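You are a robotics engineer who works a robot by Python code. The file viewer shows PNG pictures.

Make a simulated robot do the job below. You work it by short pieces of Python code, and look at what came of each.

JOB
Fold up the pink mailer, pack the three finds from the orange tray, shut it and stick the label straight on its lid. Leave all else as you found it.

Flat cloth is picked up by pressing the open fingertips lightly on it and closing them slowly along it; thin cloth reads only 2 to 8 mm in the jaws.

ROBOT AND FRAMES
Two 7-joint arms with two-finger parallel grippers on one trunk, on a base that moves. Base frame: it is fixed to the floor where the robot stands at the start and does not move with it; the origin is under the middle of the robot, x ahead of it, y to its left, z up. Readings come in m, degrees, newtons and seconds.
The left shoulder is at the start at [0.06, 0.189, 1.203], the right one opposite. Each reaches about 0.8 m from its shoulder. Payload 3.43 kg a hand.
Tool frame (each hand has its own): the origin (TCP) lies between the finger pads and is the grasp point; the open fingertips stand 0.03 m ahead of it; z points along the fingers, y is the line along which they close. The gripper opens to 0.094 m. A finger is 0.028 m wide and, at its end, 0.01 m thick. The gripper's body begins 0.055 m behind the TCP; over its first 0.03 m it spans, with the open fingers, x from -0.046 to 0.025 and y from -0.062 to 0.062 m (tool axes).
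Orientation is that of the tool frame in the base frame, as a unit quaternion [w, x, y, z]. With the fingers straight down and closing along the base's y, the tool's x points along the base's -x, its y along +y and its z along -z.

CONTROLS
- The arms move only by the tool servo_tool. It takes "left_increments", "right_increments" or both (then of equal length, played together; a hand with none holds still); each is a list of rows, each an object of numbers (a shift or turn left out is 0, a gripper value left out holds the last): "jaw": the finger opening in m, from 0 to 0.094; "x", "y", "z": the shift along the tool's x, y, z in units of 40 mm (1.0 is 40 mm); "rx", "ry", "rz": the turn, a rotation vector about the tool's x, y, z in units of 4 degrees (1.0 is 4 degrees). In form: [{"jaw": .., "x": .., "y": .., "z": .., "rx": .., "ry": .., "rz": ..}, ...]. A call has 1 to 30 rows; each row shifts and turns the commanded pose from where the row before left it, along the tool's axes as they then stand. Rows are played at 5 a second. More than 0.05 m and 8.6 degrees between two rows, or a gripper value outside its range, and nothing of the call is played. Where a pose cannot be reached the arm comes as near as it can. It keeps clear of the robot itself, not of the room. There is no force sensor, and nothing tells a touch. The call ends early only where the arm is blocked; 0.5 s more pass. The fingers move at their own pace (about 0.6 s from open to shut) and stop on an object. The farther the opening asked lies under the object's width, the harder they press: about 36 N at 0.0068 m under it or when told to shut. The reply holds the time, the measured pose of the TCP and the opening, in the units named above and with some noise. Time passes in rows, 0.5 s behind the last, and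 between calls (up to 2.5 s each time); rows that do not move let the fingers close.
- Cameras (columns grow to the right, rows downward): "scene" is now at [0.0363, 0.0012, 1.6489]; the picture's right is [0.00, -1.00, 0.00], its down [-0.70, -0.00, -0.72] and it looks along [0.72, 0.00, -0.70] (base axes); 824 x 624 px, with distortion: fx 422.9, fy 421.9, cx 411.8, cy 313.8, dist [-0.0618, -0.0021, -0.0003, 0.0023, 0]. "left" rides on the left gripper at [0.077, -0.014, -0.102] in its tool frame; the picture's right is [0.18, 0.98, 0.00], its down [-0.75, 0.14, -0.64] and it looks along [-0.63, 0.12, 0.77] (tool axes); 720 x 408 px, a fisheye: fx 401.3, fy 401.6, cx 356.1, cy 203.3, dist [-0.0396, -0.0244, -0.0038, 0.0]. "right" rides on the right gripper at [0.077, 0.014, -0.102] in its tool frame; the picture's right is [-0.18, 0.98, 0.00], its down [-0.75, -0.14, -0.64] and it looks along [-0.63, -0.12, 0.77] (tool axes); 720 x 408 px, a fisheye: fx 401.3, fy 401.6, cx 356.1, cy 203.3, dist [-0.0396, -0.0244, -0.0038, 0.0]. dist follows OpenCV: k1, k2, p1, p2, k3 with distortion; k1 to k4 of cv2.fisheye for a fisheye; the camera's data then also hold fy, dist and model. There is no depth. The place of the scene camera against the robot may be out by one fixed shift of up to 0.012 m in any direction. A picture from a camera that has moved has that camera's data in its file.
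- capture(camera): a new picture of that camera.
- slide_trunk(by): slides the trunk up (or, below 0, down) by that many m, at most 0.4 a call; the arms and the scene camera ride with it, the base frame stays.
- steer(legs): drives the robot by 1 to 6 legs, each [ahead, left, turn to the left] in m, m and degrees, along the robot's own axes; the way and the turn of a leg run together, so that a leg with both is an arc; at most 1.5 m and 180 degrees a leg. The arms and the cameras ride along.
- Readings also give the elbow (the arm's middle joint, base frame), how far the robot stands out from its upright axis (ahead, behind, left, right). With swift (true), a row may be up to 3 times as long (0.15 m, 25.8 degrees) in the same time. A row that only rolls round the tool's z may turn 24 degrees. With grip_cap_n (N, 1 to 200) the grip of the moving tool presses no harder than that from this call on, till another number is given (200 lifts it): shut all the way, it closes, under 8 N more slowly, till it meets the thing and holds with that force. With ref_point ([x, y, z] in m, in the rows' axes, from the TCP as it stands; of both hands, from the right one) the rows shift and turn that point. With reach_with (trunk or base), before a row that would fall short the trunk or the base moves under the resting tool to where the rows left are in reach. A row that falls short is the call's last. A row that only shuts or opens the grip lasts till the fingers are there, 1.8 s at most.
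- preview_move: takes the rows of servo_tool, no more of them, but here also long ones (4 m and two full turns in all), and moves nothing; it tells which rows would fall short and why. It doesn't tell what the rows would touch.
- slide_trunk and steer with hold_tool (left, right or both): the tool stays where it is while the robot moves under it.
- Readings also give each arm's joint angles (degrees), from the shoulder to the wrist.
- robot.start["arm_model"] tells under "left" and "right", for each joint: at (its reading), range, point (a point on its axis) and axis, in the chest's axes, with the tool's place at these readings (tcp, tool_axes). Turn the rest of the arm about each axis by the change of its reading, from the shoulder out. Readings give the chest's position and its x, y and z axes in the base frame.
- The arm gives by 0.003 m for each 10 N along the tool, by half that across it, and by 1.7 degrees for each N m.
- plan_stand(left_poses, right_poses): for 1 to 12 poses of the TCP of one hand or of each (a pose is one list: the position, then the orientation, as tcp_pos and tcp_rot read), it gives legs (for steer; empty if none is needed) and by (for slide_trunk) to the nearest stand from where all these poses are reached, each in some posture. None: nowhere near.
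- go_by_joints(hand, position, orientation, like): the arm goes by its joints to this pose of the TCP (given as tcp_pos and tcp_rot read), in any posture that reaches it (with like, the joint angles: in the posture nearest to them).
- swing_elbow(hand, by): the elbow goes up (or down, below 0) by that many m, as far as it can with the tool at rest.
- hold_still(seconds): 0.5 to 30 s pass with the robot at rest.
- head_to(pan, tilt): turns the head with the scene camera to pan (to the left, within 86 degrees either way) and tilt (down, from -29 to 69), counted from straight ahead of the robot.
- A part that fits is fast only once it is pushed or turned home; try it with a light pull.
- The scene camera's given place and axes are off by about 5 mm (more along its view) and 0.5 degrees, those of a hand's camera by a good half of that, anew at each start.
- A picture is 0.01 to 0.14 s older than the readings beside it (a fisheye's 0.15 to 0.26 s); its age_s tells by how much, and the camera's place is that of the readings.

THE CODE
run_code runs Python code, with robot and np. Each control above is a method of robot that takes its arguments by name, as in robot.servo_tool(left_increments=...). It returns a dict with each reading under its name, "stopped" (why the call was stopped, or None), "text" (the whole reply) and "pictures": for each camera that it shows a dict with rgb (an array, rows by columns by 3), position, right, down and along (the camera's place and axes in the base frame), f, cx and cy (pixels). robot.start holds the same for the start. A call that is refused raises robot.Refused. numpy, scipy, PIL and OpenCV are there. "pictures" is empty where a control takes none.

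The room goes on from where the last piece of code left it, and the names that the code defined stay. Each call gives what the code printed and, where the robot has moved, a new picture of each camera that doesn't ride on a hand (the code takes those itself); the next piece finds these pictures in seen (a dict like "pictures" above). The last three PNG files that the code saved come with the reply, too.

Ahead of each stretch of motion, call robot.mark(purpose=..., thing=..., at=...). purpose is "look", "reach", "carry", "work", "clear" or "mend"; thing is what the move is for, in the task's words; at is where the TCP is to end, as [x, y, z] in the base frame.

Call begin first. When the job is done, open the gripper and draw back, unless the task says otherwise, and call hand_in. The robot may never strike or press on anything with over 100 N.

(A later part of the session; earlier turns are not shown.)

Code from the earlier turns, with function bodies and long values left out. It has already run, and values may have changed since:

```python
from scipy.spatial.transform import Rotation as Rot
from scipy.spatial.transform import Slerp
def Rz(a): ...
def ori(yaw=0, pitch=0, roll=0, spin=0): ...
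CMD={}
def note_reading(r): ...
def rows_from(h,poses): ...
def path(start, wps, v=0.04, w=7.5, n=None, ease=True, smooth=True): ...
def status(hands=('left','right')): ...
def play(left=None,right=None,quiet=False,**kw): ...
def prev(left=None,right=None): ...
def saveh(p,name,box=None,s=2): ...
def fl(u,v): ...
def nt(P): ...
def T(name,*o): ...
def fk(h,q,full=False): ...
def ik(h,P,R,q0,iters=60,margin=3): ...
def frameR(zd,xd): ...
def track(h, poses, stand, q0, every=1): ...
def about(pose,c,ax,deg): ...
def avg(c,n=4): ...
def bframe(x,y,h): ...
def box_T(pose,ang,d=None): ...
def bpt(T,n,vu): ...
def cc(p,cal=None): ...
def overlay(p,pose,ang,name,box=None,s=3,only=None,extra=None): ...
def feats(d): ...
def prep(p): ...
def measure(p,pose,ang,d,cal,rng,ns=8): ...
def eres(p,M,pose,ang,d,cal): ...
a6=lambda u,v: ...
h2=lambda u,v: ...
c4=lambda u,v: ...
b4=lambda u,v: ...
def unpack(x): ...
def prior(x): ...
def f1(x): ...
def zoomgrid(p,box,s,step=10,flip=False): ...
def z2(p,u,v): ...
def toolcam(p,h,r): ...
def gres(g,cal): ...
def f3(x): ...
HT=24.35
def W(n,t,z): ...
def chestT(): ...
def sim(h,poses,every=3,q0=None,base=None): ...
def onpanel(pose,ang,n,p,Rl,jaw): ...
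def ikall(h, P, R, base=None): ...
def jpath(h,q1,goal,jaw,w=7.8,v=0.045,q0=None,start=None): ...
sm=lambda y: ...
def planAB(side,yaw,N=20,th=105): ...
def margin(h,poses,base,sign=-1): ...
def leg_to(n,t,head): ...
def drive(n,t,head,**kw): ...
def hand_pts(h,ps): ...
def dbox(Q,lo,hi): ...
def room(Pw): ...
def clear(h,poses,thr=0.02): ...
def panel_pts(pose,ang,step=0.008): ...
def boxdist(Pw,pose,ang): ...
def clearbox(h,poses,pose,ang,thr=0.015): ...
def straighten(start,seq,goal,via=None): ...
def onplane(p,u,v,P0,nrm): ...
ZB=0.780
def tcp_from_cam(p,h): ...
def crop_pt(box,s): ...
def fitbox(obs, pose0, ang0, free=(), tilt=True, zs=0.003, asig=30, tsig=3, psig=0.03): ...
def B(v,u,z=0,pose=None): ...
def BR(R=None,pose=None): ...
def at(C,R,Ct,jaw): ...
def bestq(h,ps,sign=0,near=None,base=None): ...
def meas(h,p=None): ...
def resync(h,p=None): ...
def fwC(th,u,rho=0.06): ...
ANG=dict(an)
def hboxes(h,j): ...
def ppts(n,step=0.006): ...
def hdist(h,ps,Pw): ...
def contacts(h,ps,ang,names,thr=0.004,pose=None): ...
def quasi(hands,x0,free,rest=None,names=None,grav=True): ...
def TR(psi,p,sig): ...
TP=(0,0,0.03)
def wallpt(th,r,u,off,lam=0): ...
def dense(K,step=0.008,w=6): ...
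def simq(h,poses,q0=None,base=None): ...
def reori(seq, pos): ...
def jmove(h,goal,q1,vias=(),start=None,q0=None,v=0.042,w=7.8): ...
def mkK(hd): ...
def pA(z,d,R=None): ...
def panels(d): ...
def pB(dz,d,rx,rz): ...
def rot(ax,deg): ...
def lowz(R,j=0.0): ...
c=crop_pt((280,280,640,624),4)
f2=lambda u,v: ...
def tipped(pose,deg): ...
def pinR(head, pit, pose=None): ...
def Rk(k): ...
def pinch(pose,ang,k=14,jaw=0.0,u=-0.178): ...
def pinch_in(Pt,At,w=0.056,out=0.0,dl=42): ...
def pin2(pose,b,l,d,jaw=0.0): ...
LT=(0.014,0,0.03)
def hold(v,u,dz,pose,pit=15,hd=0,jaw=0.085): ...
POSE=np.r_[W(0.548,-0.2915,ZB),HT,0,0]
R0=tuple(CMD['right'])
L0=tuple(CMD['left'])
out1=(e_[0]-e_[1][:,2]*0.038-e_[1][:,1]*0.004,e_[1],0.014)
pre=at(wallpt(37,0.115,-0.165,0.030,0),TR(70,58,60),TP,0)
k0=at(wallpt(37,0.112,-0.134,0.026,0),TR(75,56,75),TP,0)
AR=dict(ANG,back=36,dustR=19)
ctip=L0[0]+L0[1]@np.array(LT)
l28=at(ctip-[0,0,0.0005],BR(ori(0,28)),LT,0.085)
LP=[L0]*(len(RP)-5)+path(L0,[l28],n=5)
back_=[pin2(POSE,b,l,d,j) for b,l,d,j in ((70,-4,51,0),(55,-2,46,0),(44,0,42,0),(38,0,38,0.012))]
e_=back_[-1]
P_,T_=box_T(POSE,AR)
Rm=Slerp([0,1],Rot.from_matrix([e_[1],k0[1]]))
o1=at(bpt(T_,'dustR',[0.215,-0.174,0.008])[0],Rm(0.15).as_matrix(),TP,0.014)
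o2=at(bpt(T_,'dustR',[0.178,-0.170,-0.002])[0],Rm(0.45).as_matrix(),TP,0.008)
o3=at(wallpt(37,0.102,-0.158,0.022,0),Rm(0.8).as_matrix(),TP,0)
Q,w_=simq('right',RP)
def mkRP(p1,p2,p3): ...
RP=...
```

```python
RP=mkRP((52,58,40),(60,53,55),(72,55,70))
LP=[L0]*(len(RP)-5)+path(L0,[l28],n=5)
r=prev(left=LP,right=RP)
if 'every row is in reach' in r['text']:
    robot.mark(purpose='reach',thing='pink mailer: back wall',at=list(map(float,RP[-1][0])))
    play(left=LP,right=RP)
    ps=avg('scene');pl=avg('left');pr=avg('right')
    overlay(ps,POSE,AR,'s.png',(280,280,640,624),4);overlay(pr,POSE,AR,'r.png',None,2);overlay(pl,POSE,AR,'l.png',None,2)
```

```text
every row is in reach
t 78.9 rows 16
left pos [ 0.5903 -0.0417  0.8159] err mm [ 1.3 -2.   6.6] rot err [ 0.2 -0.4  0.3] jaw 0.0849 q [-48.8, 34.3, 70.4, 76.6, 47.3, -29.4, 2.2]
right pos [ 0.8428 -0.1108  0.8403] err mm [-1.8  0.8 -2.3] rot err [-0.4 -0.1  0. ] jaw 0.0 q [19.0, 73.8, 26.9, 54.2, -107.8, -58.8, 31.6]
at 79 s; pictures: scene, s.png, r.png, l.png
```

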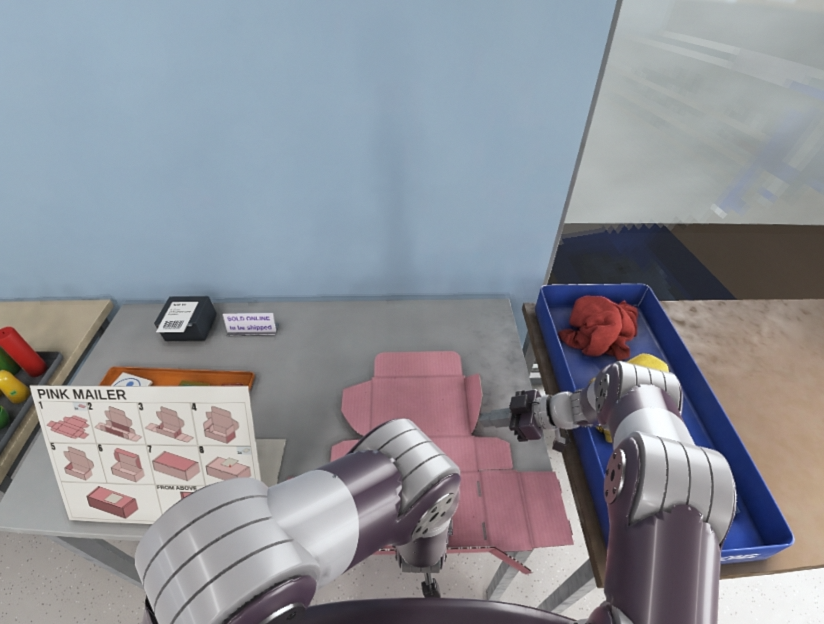

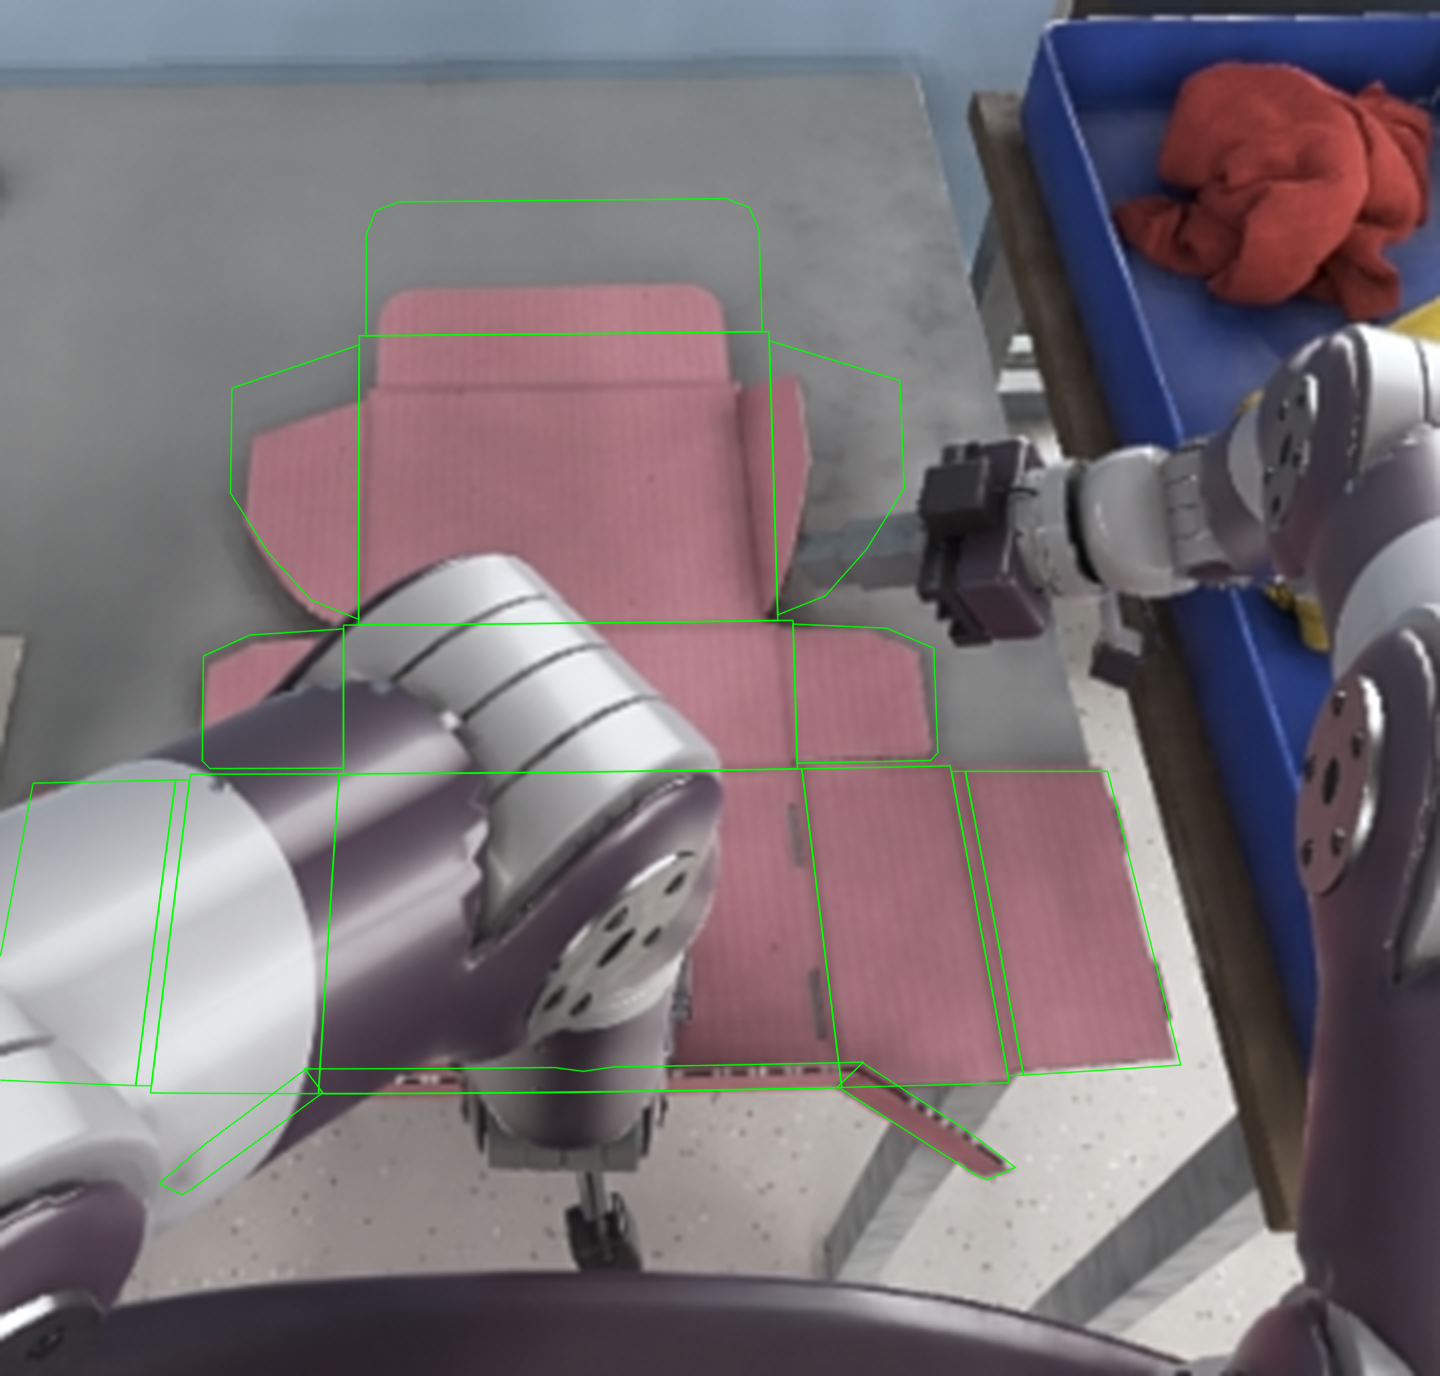

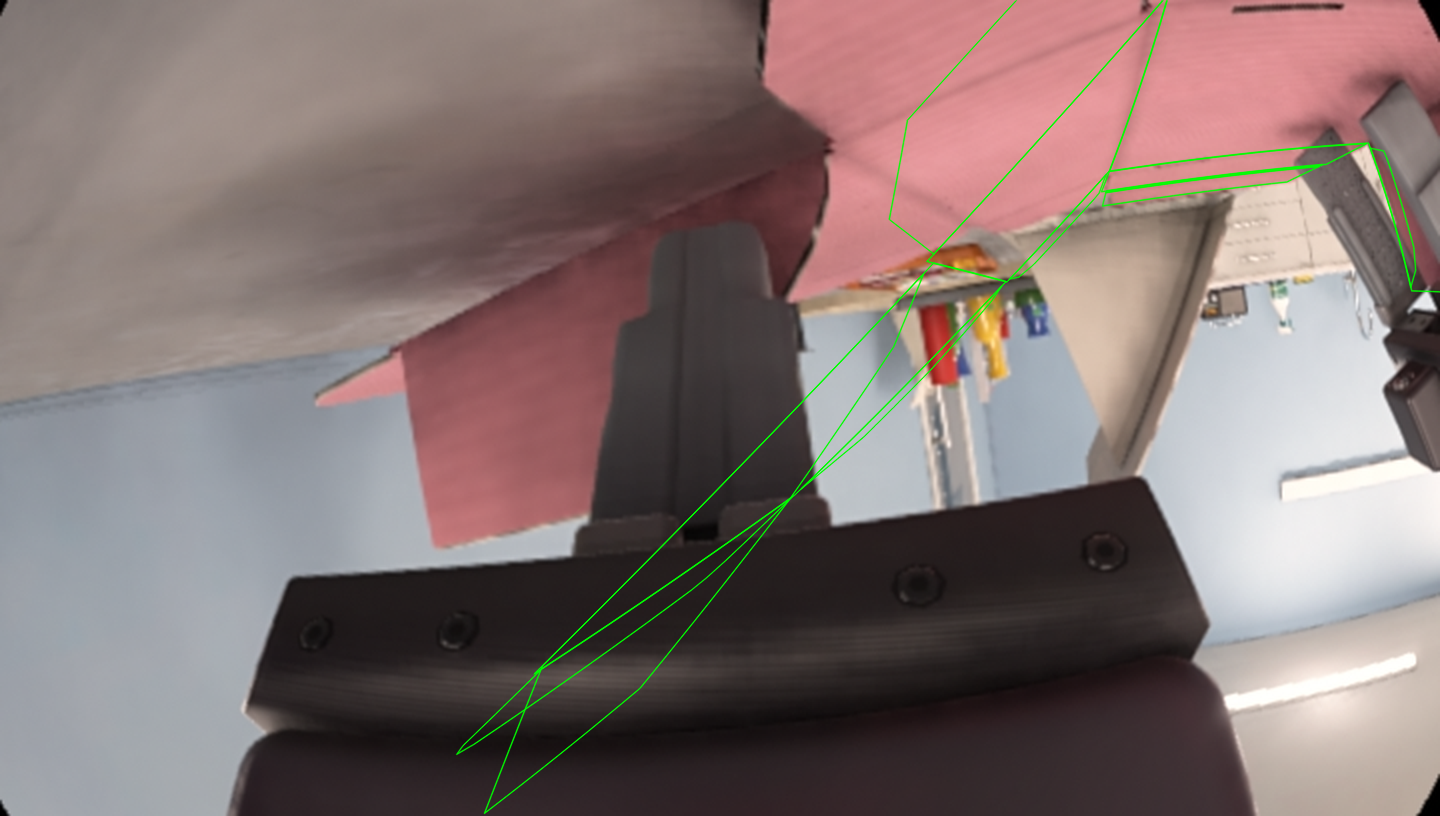

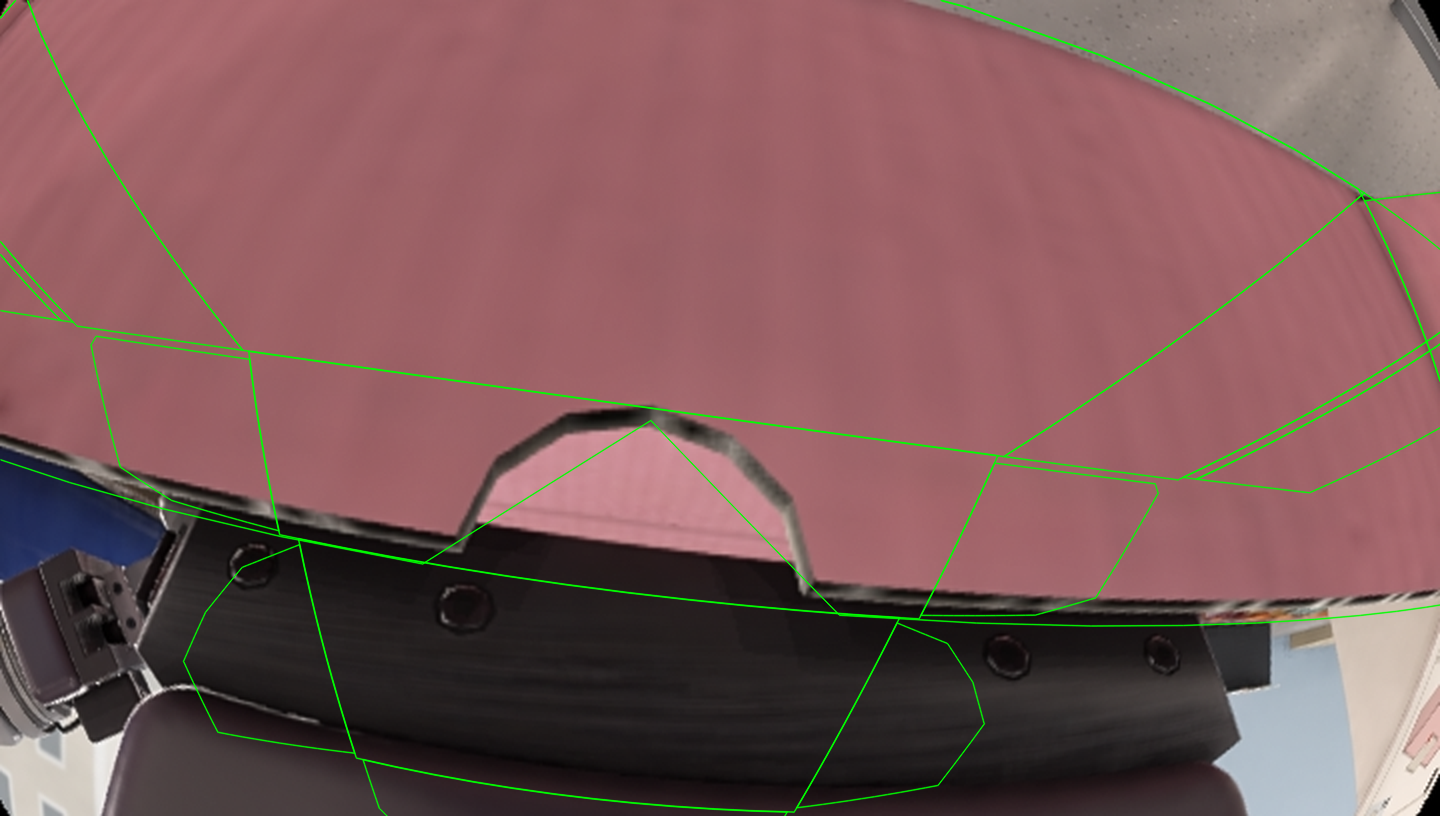

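```python
obs=[(ps,'floor',2,c(797,767)),(ps,'inR',2,c(1104,768)),(ps,'inR',1,c(1176,1058)),(ps,'lid',2,c(740,384)),(ps,'dustR',4,c(796,375)),(ps,'dustR',3,c(808,463)),(ps,'tuck',0,c(376,389)),(ps,'dustL',4,c(252,438)),(ps,'beL',3,c(207,660)),(ps,'beR',3,c(920,652)),
(ps,'front',5,c(856,1068)),(pr,'lid',3,h2(829,147)),(pr,'dustR',4,h2(436,548)),(pr,'dustR',5,h2(401,346)),(pr,'floor',2,h2(1146,8)),(ps,'tuck',('l',3,4),c(560,287))]
P7,A7=fitbox(obs,POSE,dict(ANG,back=12,dustR=60),free=['front','back','lid','dustR','tuck','beR'],tilt=False)
overlay(pr,P7,A7,'r.png',None,2); overlay(ps,P7,A7,'s.png',(280,280,640,624),4)
print(contacts('right',CMD['right'],A7,['back','beR','dustR','lid'],0.02,pose=P7))
```

```text
[[-1.1, -1.5], [-1.6, -2.1], [-0.6, -1.7], [-2.0, -1.6], [-1.1, -3.1], [-1.0, -2.8], [-1.6, -1.0], [-1.6, -2.4], [-1.3, -0.0], [-2.5, -1.3], [0.8, -0.1], [2.7, -2.3], [-0.9, 5.2], [-7.7, -0.8], [4.9, -1.0], [0.0, 0.0]]
nt [ 0.5498 -0.2882  0.7818] skew 0.7 tilt [-0. -0.] {'front': (77.3, 0.9), 'back': (10.0, 0.7), 'lid': (-2.5, 1.0), 'dustR': (68.9, 1.0), 'tuck': (-6.3, 2.4), 'beR': (-3.7, 5.4)}
{'dustR:tip': 4.7}
at 79 s; pictures: r.png, s.png
```

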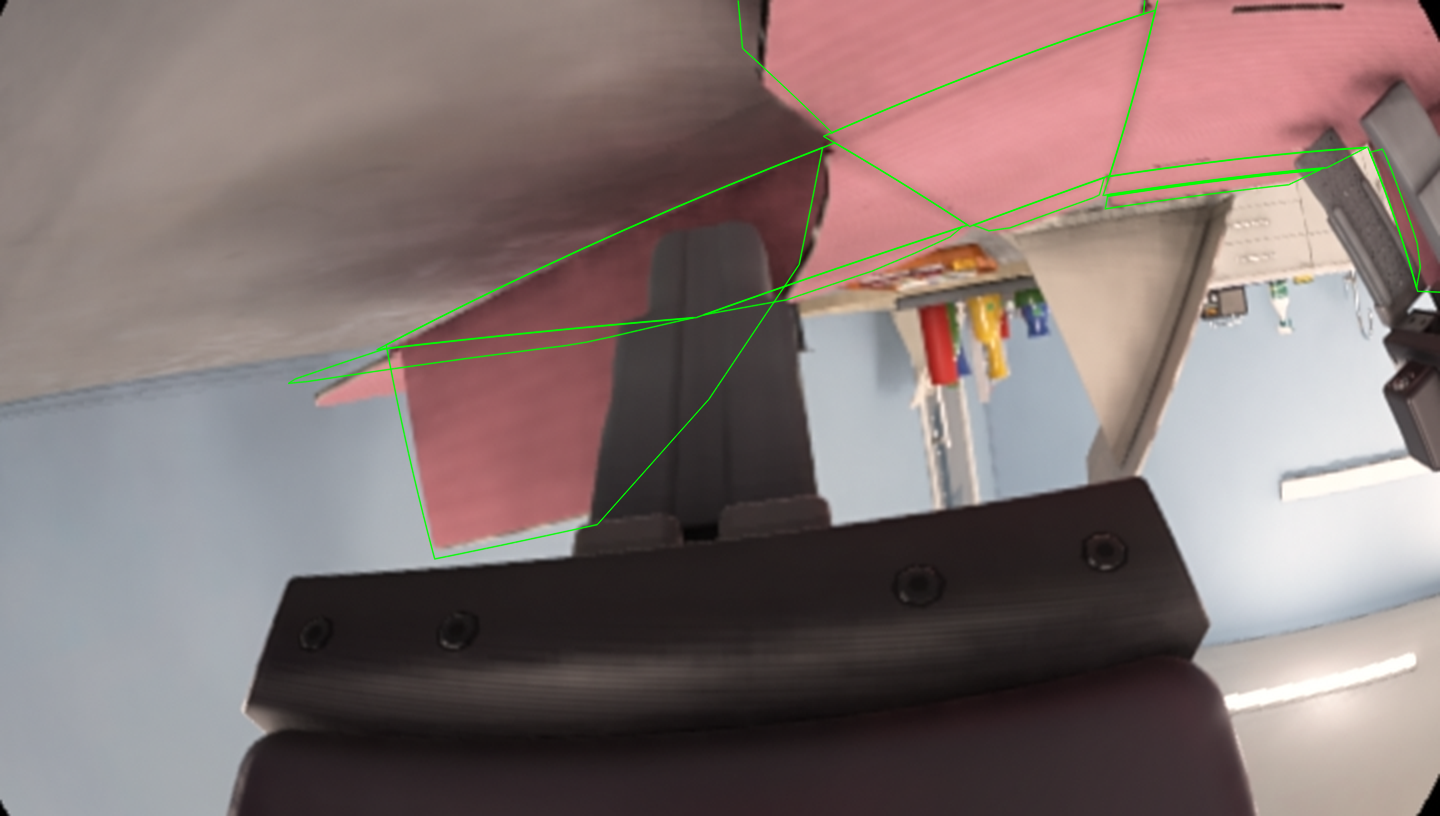

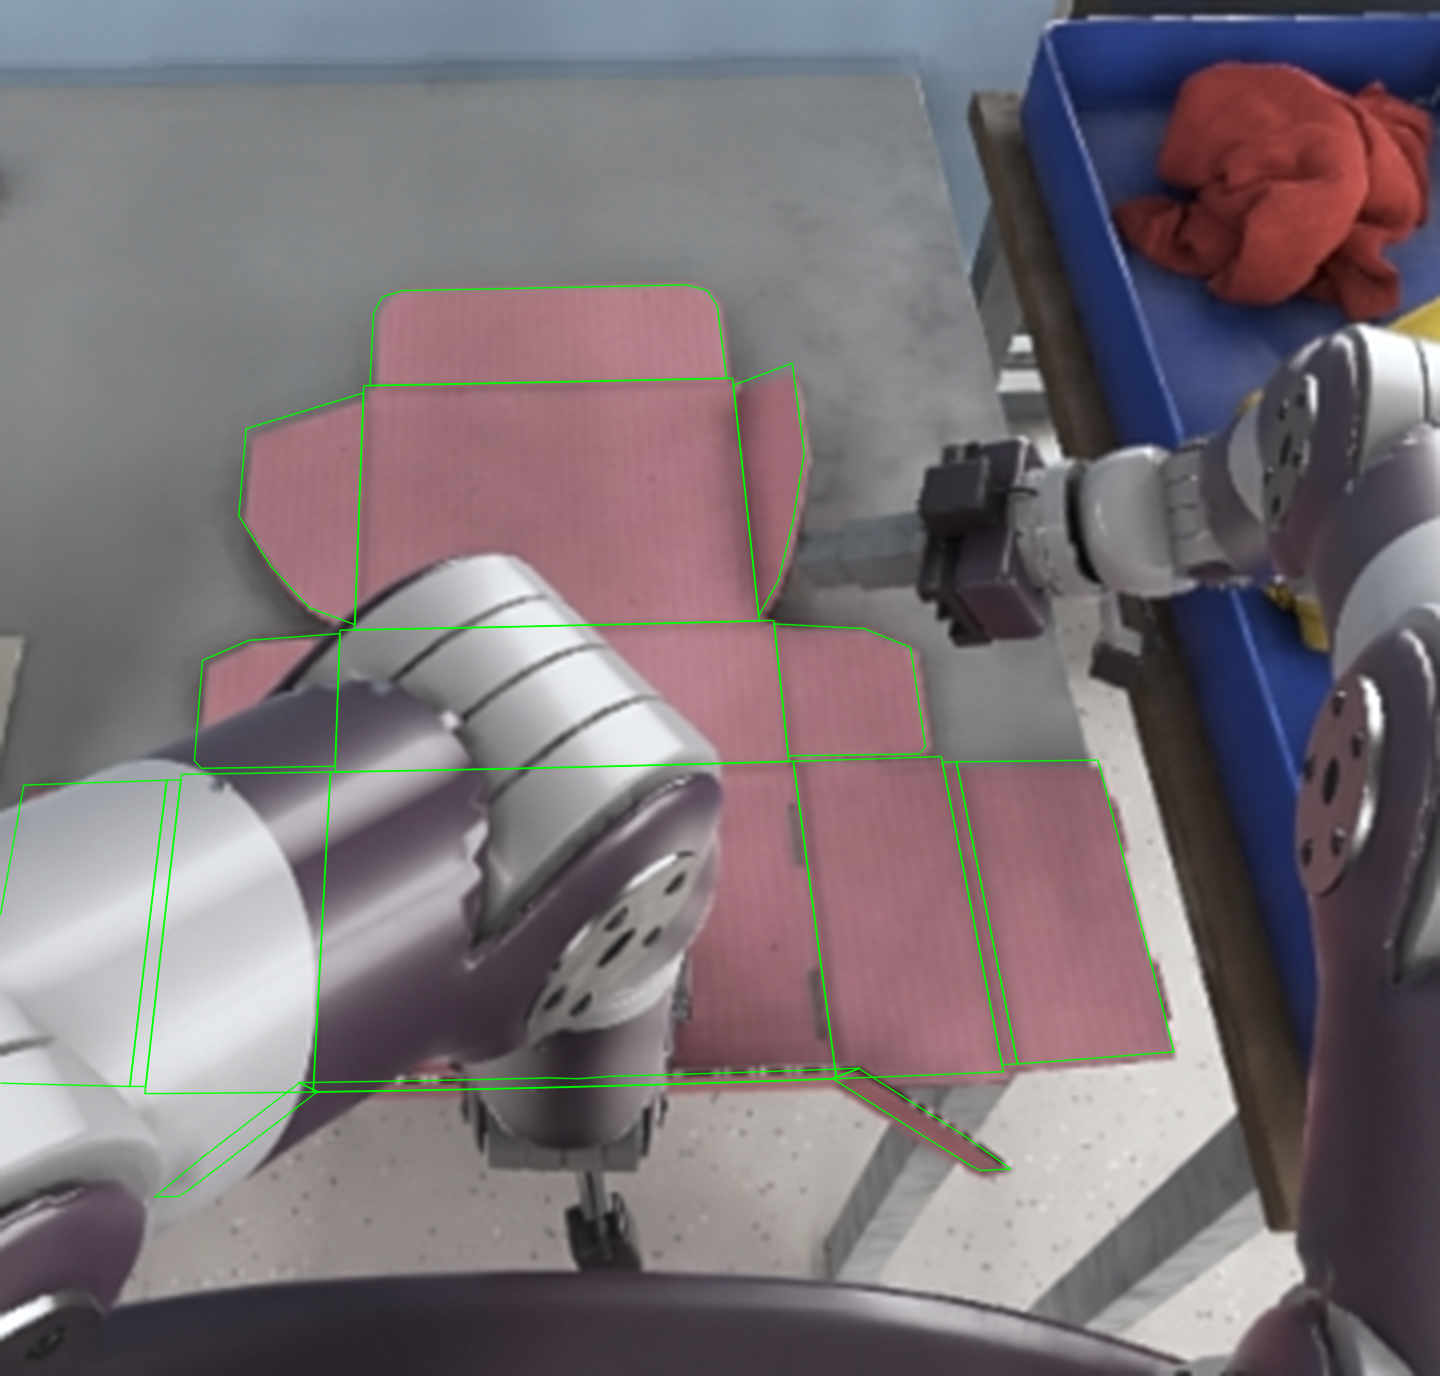

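```python
POSE=np.r_[W(0.549,-0.2895,ZB),HT+0.5,0,0]
R0=tuple(CMD['right']); print(Rz(POSE[3]).T@(R0[0]+R0[1]@np.array(TP)-POSE[:3]))
a1=at(B(0.183,-0.160,0.036),TR(72,52,66),TP,0)
a2=at(B(0.185,-0.160,0.020),TR(72,50,66),TP,0)
a3=at(B(0.187,-0.150,0.016),TR(74,50,68),TP,0)
RP=path(R0,[a1,a2,a3],v=0.016)
clear('right',RP,0.04); print([contacts('right',p_,dict(ANG,back=10,lid=-2,dustR=28),['back','beR','dustR','lid'],0.004) for p_ in RP])
r=prev(right=RP)
if 'every row is in reach' in r['text']:
    robot.mark(purpose='mend',thing='pink mailer: back wall',at=list(map(float,RP[-1][0])))
    play(right=RP)
    ps=avg('scene');pr=avg('right')
    A8=dict(ANG,back=15,lid=-2,dustR=28)
    overlay(ps,POSE,A8,'s.png',(280,280,640,624),4);overlay(pr,POSE,A8,'r.png',None,2)
```

```text
[ 0.1808 -0.1386  0.0454]
clear right {('table', 'finger'): (0.0086, 4), ('table', 'body'): (0.0244, 4), ('nb', 'body'): (0.0167, 3), ('bin', 'body'): (0.0185, 2)}
[{'dustR:tip': -0.2}, {'dustR:tip': 0.6}, {'dustR:tip': 0.4}, {'dustR:tip': 3.4}, {'dustR:tip': 0.4}]
every row is in reach
t 80.4 rows 5
right pos [ 0.8535 -0.1165  0.8143] err mm [-2.3  1.1 -1. ] rot err [0.1 0.2 0. ] jaw 0.0 q [18.7, 80.5, 21.7, 49.3, -114.3, -57.1, 40.7]
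at 80 s; pictures: scene, s.png, r.png
```

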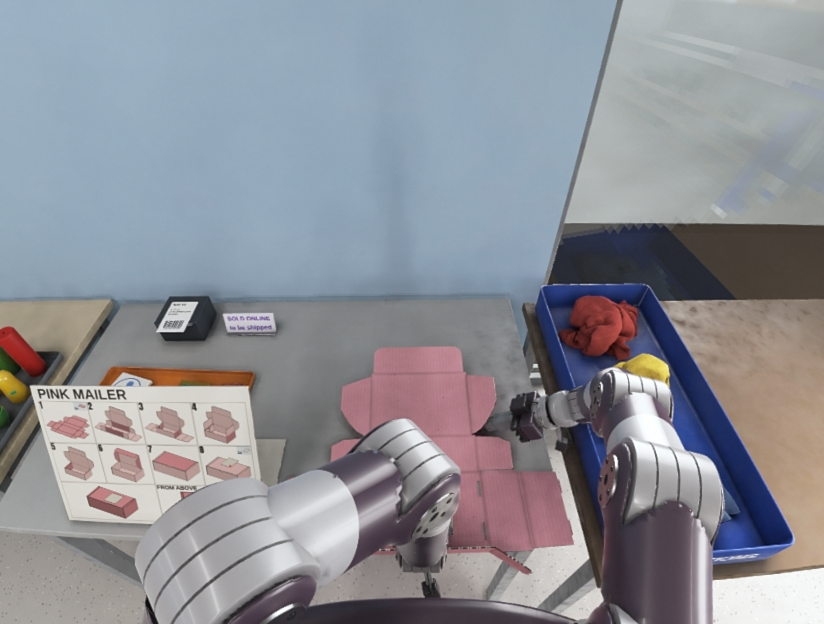

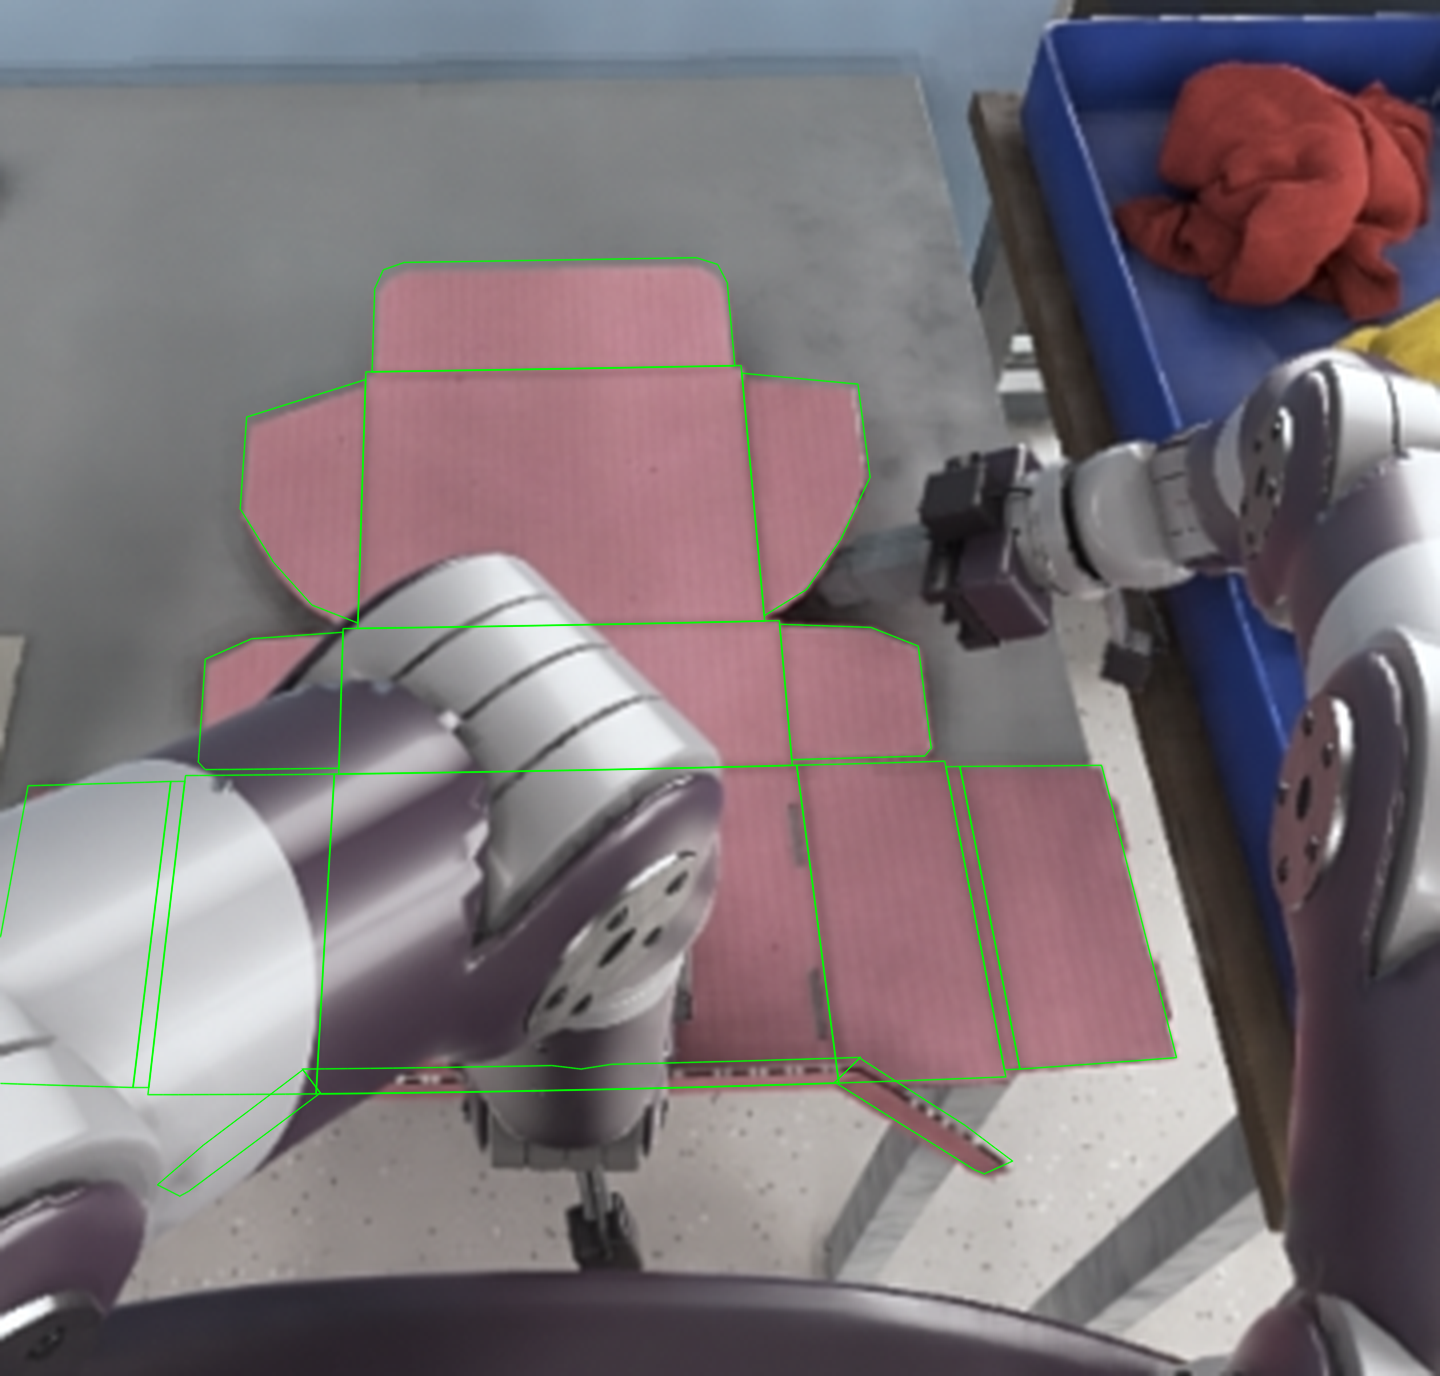

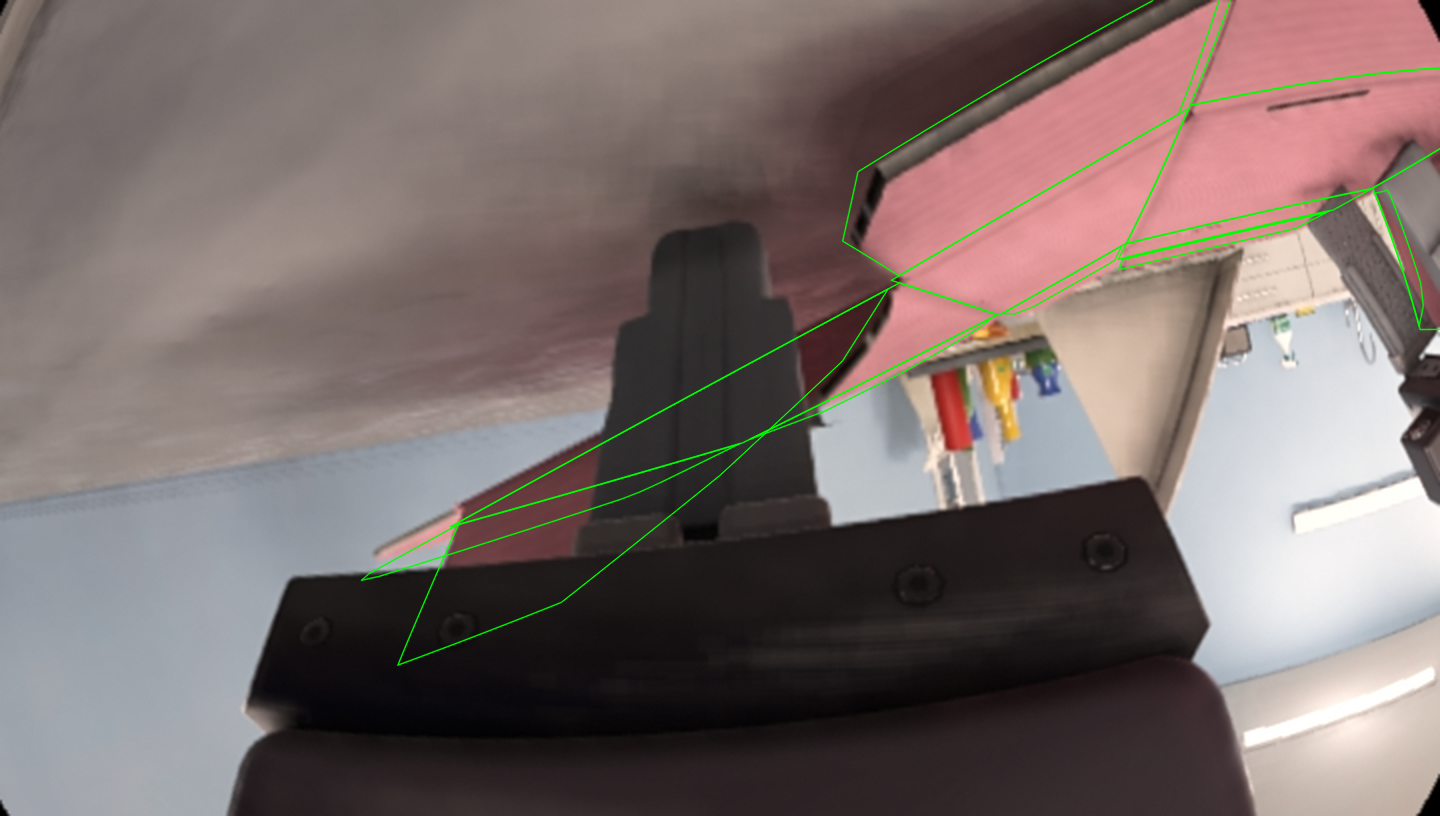

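```python
R0=tuple(CMD['right'])
K3=[at(B(0.187,-0.128,0.0135),TR(80,52,74),TP,0),at(B(0.187,-0.104,0.018),TR(86,56,82),TP,0),at(wallpt(37,0.108,-0.098,0.020,2),TR(96,60,90),TP,0),at(wallpt(58,0.106,-0.096,0.014,6),TR(108,58,96),TP,0),
    at(wallpt(85,0.100,-0.09,0.011,10),TR(122,52,100),TP,0),at(wallpt(105,0.064,-0.08,0.011),TR(132,42,100),TP,0)]
for k_,(b,l,d) in zip(K3,[(15,-3,35),(22,-2,55),(37,2,45),(58,6,30),(85,10,29),(105,0,29)]):
    print(b,contacts('right',k_,dict(ANG,back=b,lid=l,dustR=d),['back','beR','dustR','lid','tuck','outR'],0.006))
RP=path(R0,K3,v=0.025,w=6.5); print(len(RP)); clear('right',RP,0.03); Q,w_=simq('right',RP); print(w_,np.round(Q[::3]))
r=prev(right=RP)
```

```text
15 {'dustR:tip': 1.2, 'dustR:shank': -0.8, 'lid:tip': 4.7}
22 {'dustR:body': -0.1, 'dustR:tip': -1.3, 'dustR:shank': -0.2, 'lid:tip': -1.6, 'lid:shank': 2.3}
37 {'dustR:body': -9.2, 'dustR:tip': -2.3, 'dustR:shank': -3.3, 'lid:tip': -2.5, 'lid:shank': -0.7}
58 {'dustR:body': -11.0, 'dustR:tip': 0.2, 'dustR:shank': -2.7, 'lid:tip': 0.1, 'lid:shank': -2.8}
85 {'lid:tip': 1.4}
105 {'back:tip': 2.7, 'lid:tip': 4.9}
11
clear right {('table', 'finger'): (0.0064, 0), ('table', 'body'): (0.0072, 2), ('nb', 'body'): (0.0242, 1), ('bin', 'body'): (0.0275, 0)}
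0.023882636324913376 [[  18.   85.   19.   45. -117.  -60.   43.]
 [  14.   99.    6.   31. -124.  -79.   48.]
 [  11.   83.   11.   44. -137.  -84.   49.]
 [   4.   70.   19.   58. -148.  -71.   54.]]
every row is in reach
at 80 s; pictures: scene
```

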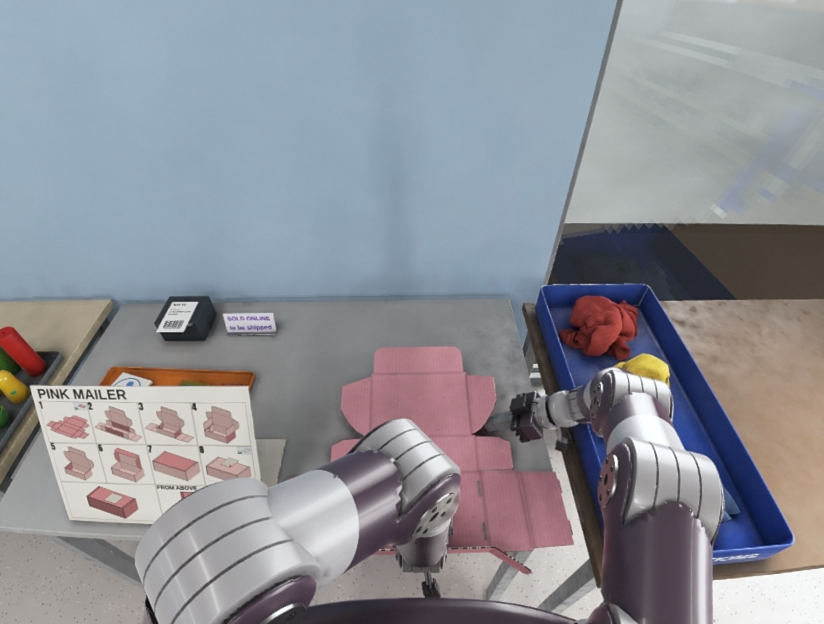

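```python
K3[0]=at(B(0.187,-0.128,0.0145),TR(80,51,74),TP,0); K3[1]=at(B(0.187,-0.106,0.020),TR(86,53,80),TP,0)
RP=path(R0,K3,v=0.022,w=6); clear('right',RP,0.03)
robot.mark(purpose='work',thing='pink mailer: back wall',at=list(map(float,RP[-1][0])))
play(right=RP); status(['left'])
ps=avg('scene');pr=avg('right')
A8=dict(ANG,back=105,lid=0,dustR=29)
overlay(ps,POSE,A8,'s.png',(280,280,640,624),4);overlay(pr,POSE,A8,'r.png',None,2)
```

```text
clear right {('table', 'finger'): (0.0071, 0), ('table', 'body'): (0.0162, 1), ('nb', 'body'): (0.0281, 0)}
STOPPED stopped in row 11 (left hand): the arm was blocked; the commanded pose is now the measured one
clock: 83.0
left_tcp_pos: [0.5829, -0.0404, 0.8236]
left_tcp_rot: [0.235, -0.223, 0.945, 0.051]
left_opening: 0.0847
left_joint angles: [-49.3, 31.6, 70.7, 79.0, 48.5, -28.8, 3.4]
left_elbow: [0.4698, -0.0684, 1.2776]
right_tcp_pos: [0.7698, -0.0949, 0.8956]
right_tcp_rot: [-0.063, 0.794, -0.427, -0.428]
right_opening: 0.0
right_joint angles: [9.6, 72.8, 16.3, 54.5, -141.4, -77.5, 48.1]
right_elbow: [0.7161, -0.2351, 1.2261]
right joints allow a turn about the tool's z of: [120.0, -220.0]
trunk travel left (down, up): [-0.782, 0.208]
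robot x, y, heading: [0.2854, -0.1684, 24.2]
stands out: [0.614, 0.263, 0.28, 0.331]
chest position: [0.2849, -0.1685, 1.2091]
chest axes: [[0.9121, 0.41, -0.002], [-0.41, 0.9121, 0.0013], [0.0023, -0.0003, 1.0]]
head pan, tilt: [0.2, 44.1]
stopped in row 11 (left hand): the arm was blocked; the commanded pose is now the measured one
t 83.0 rows 12
right pos [ 0.7698 -0.0949  0.8956] err mm [31.4 -8.  28.6] rot err [12.2  3.6 -5.1] jaw 0.0 q [9.6, 72.8, 16.3, 54.5, -141.4, -77.5, 48.1]
left pos [ 0.5829 -0.0404  0.8236] err mm [-6.1 -0.7 14.3] rot err [-0.5 -0.   2.1] jaw 0.0847 q [-49.3, 31.6, 70.7, 79.0, 48.5, -28.8, 3.4]
at 83 s; pictures: scene, s.png, r.png
```

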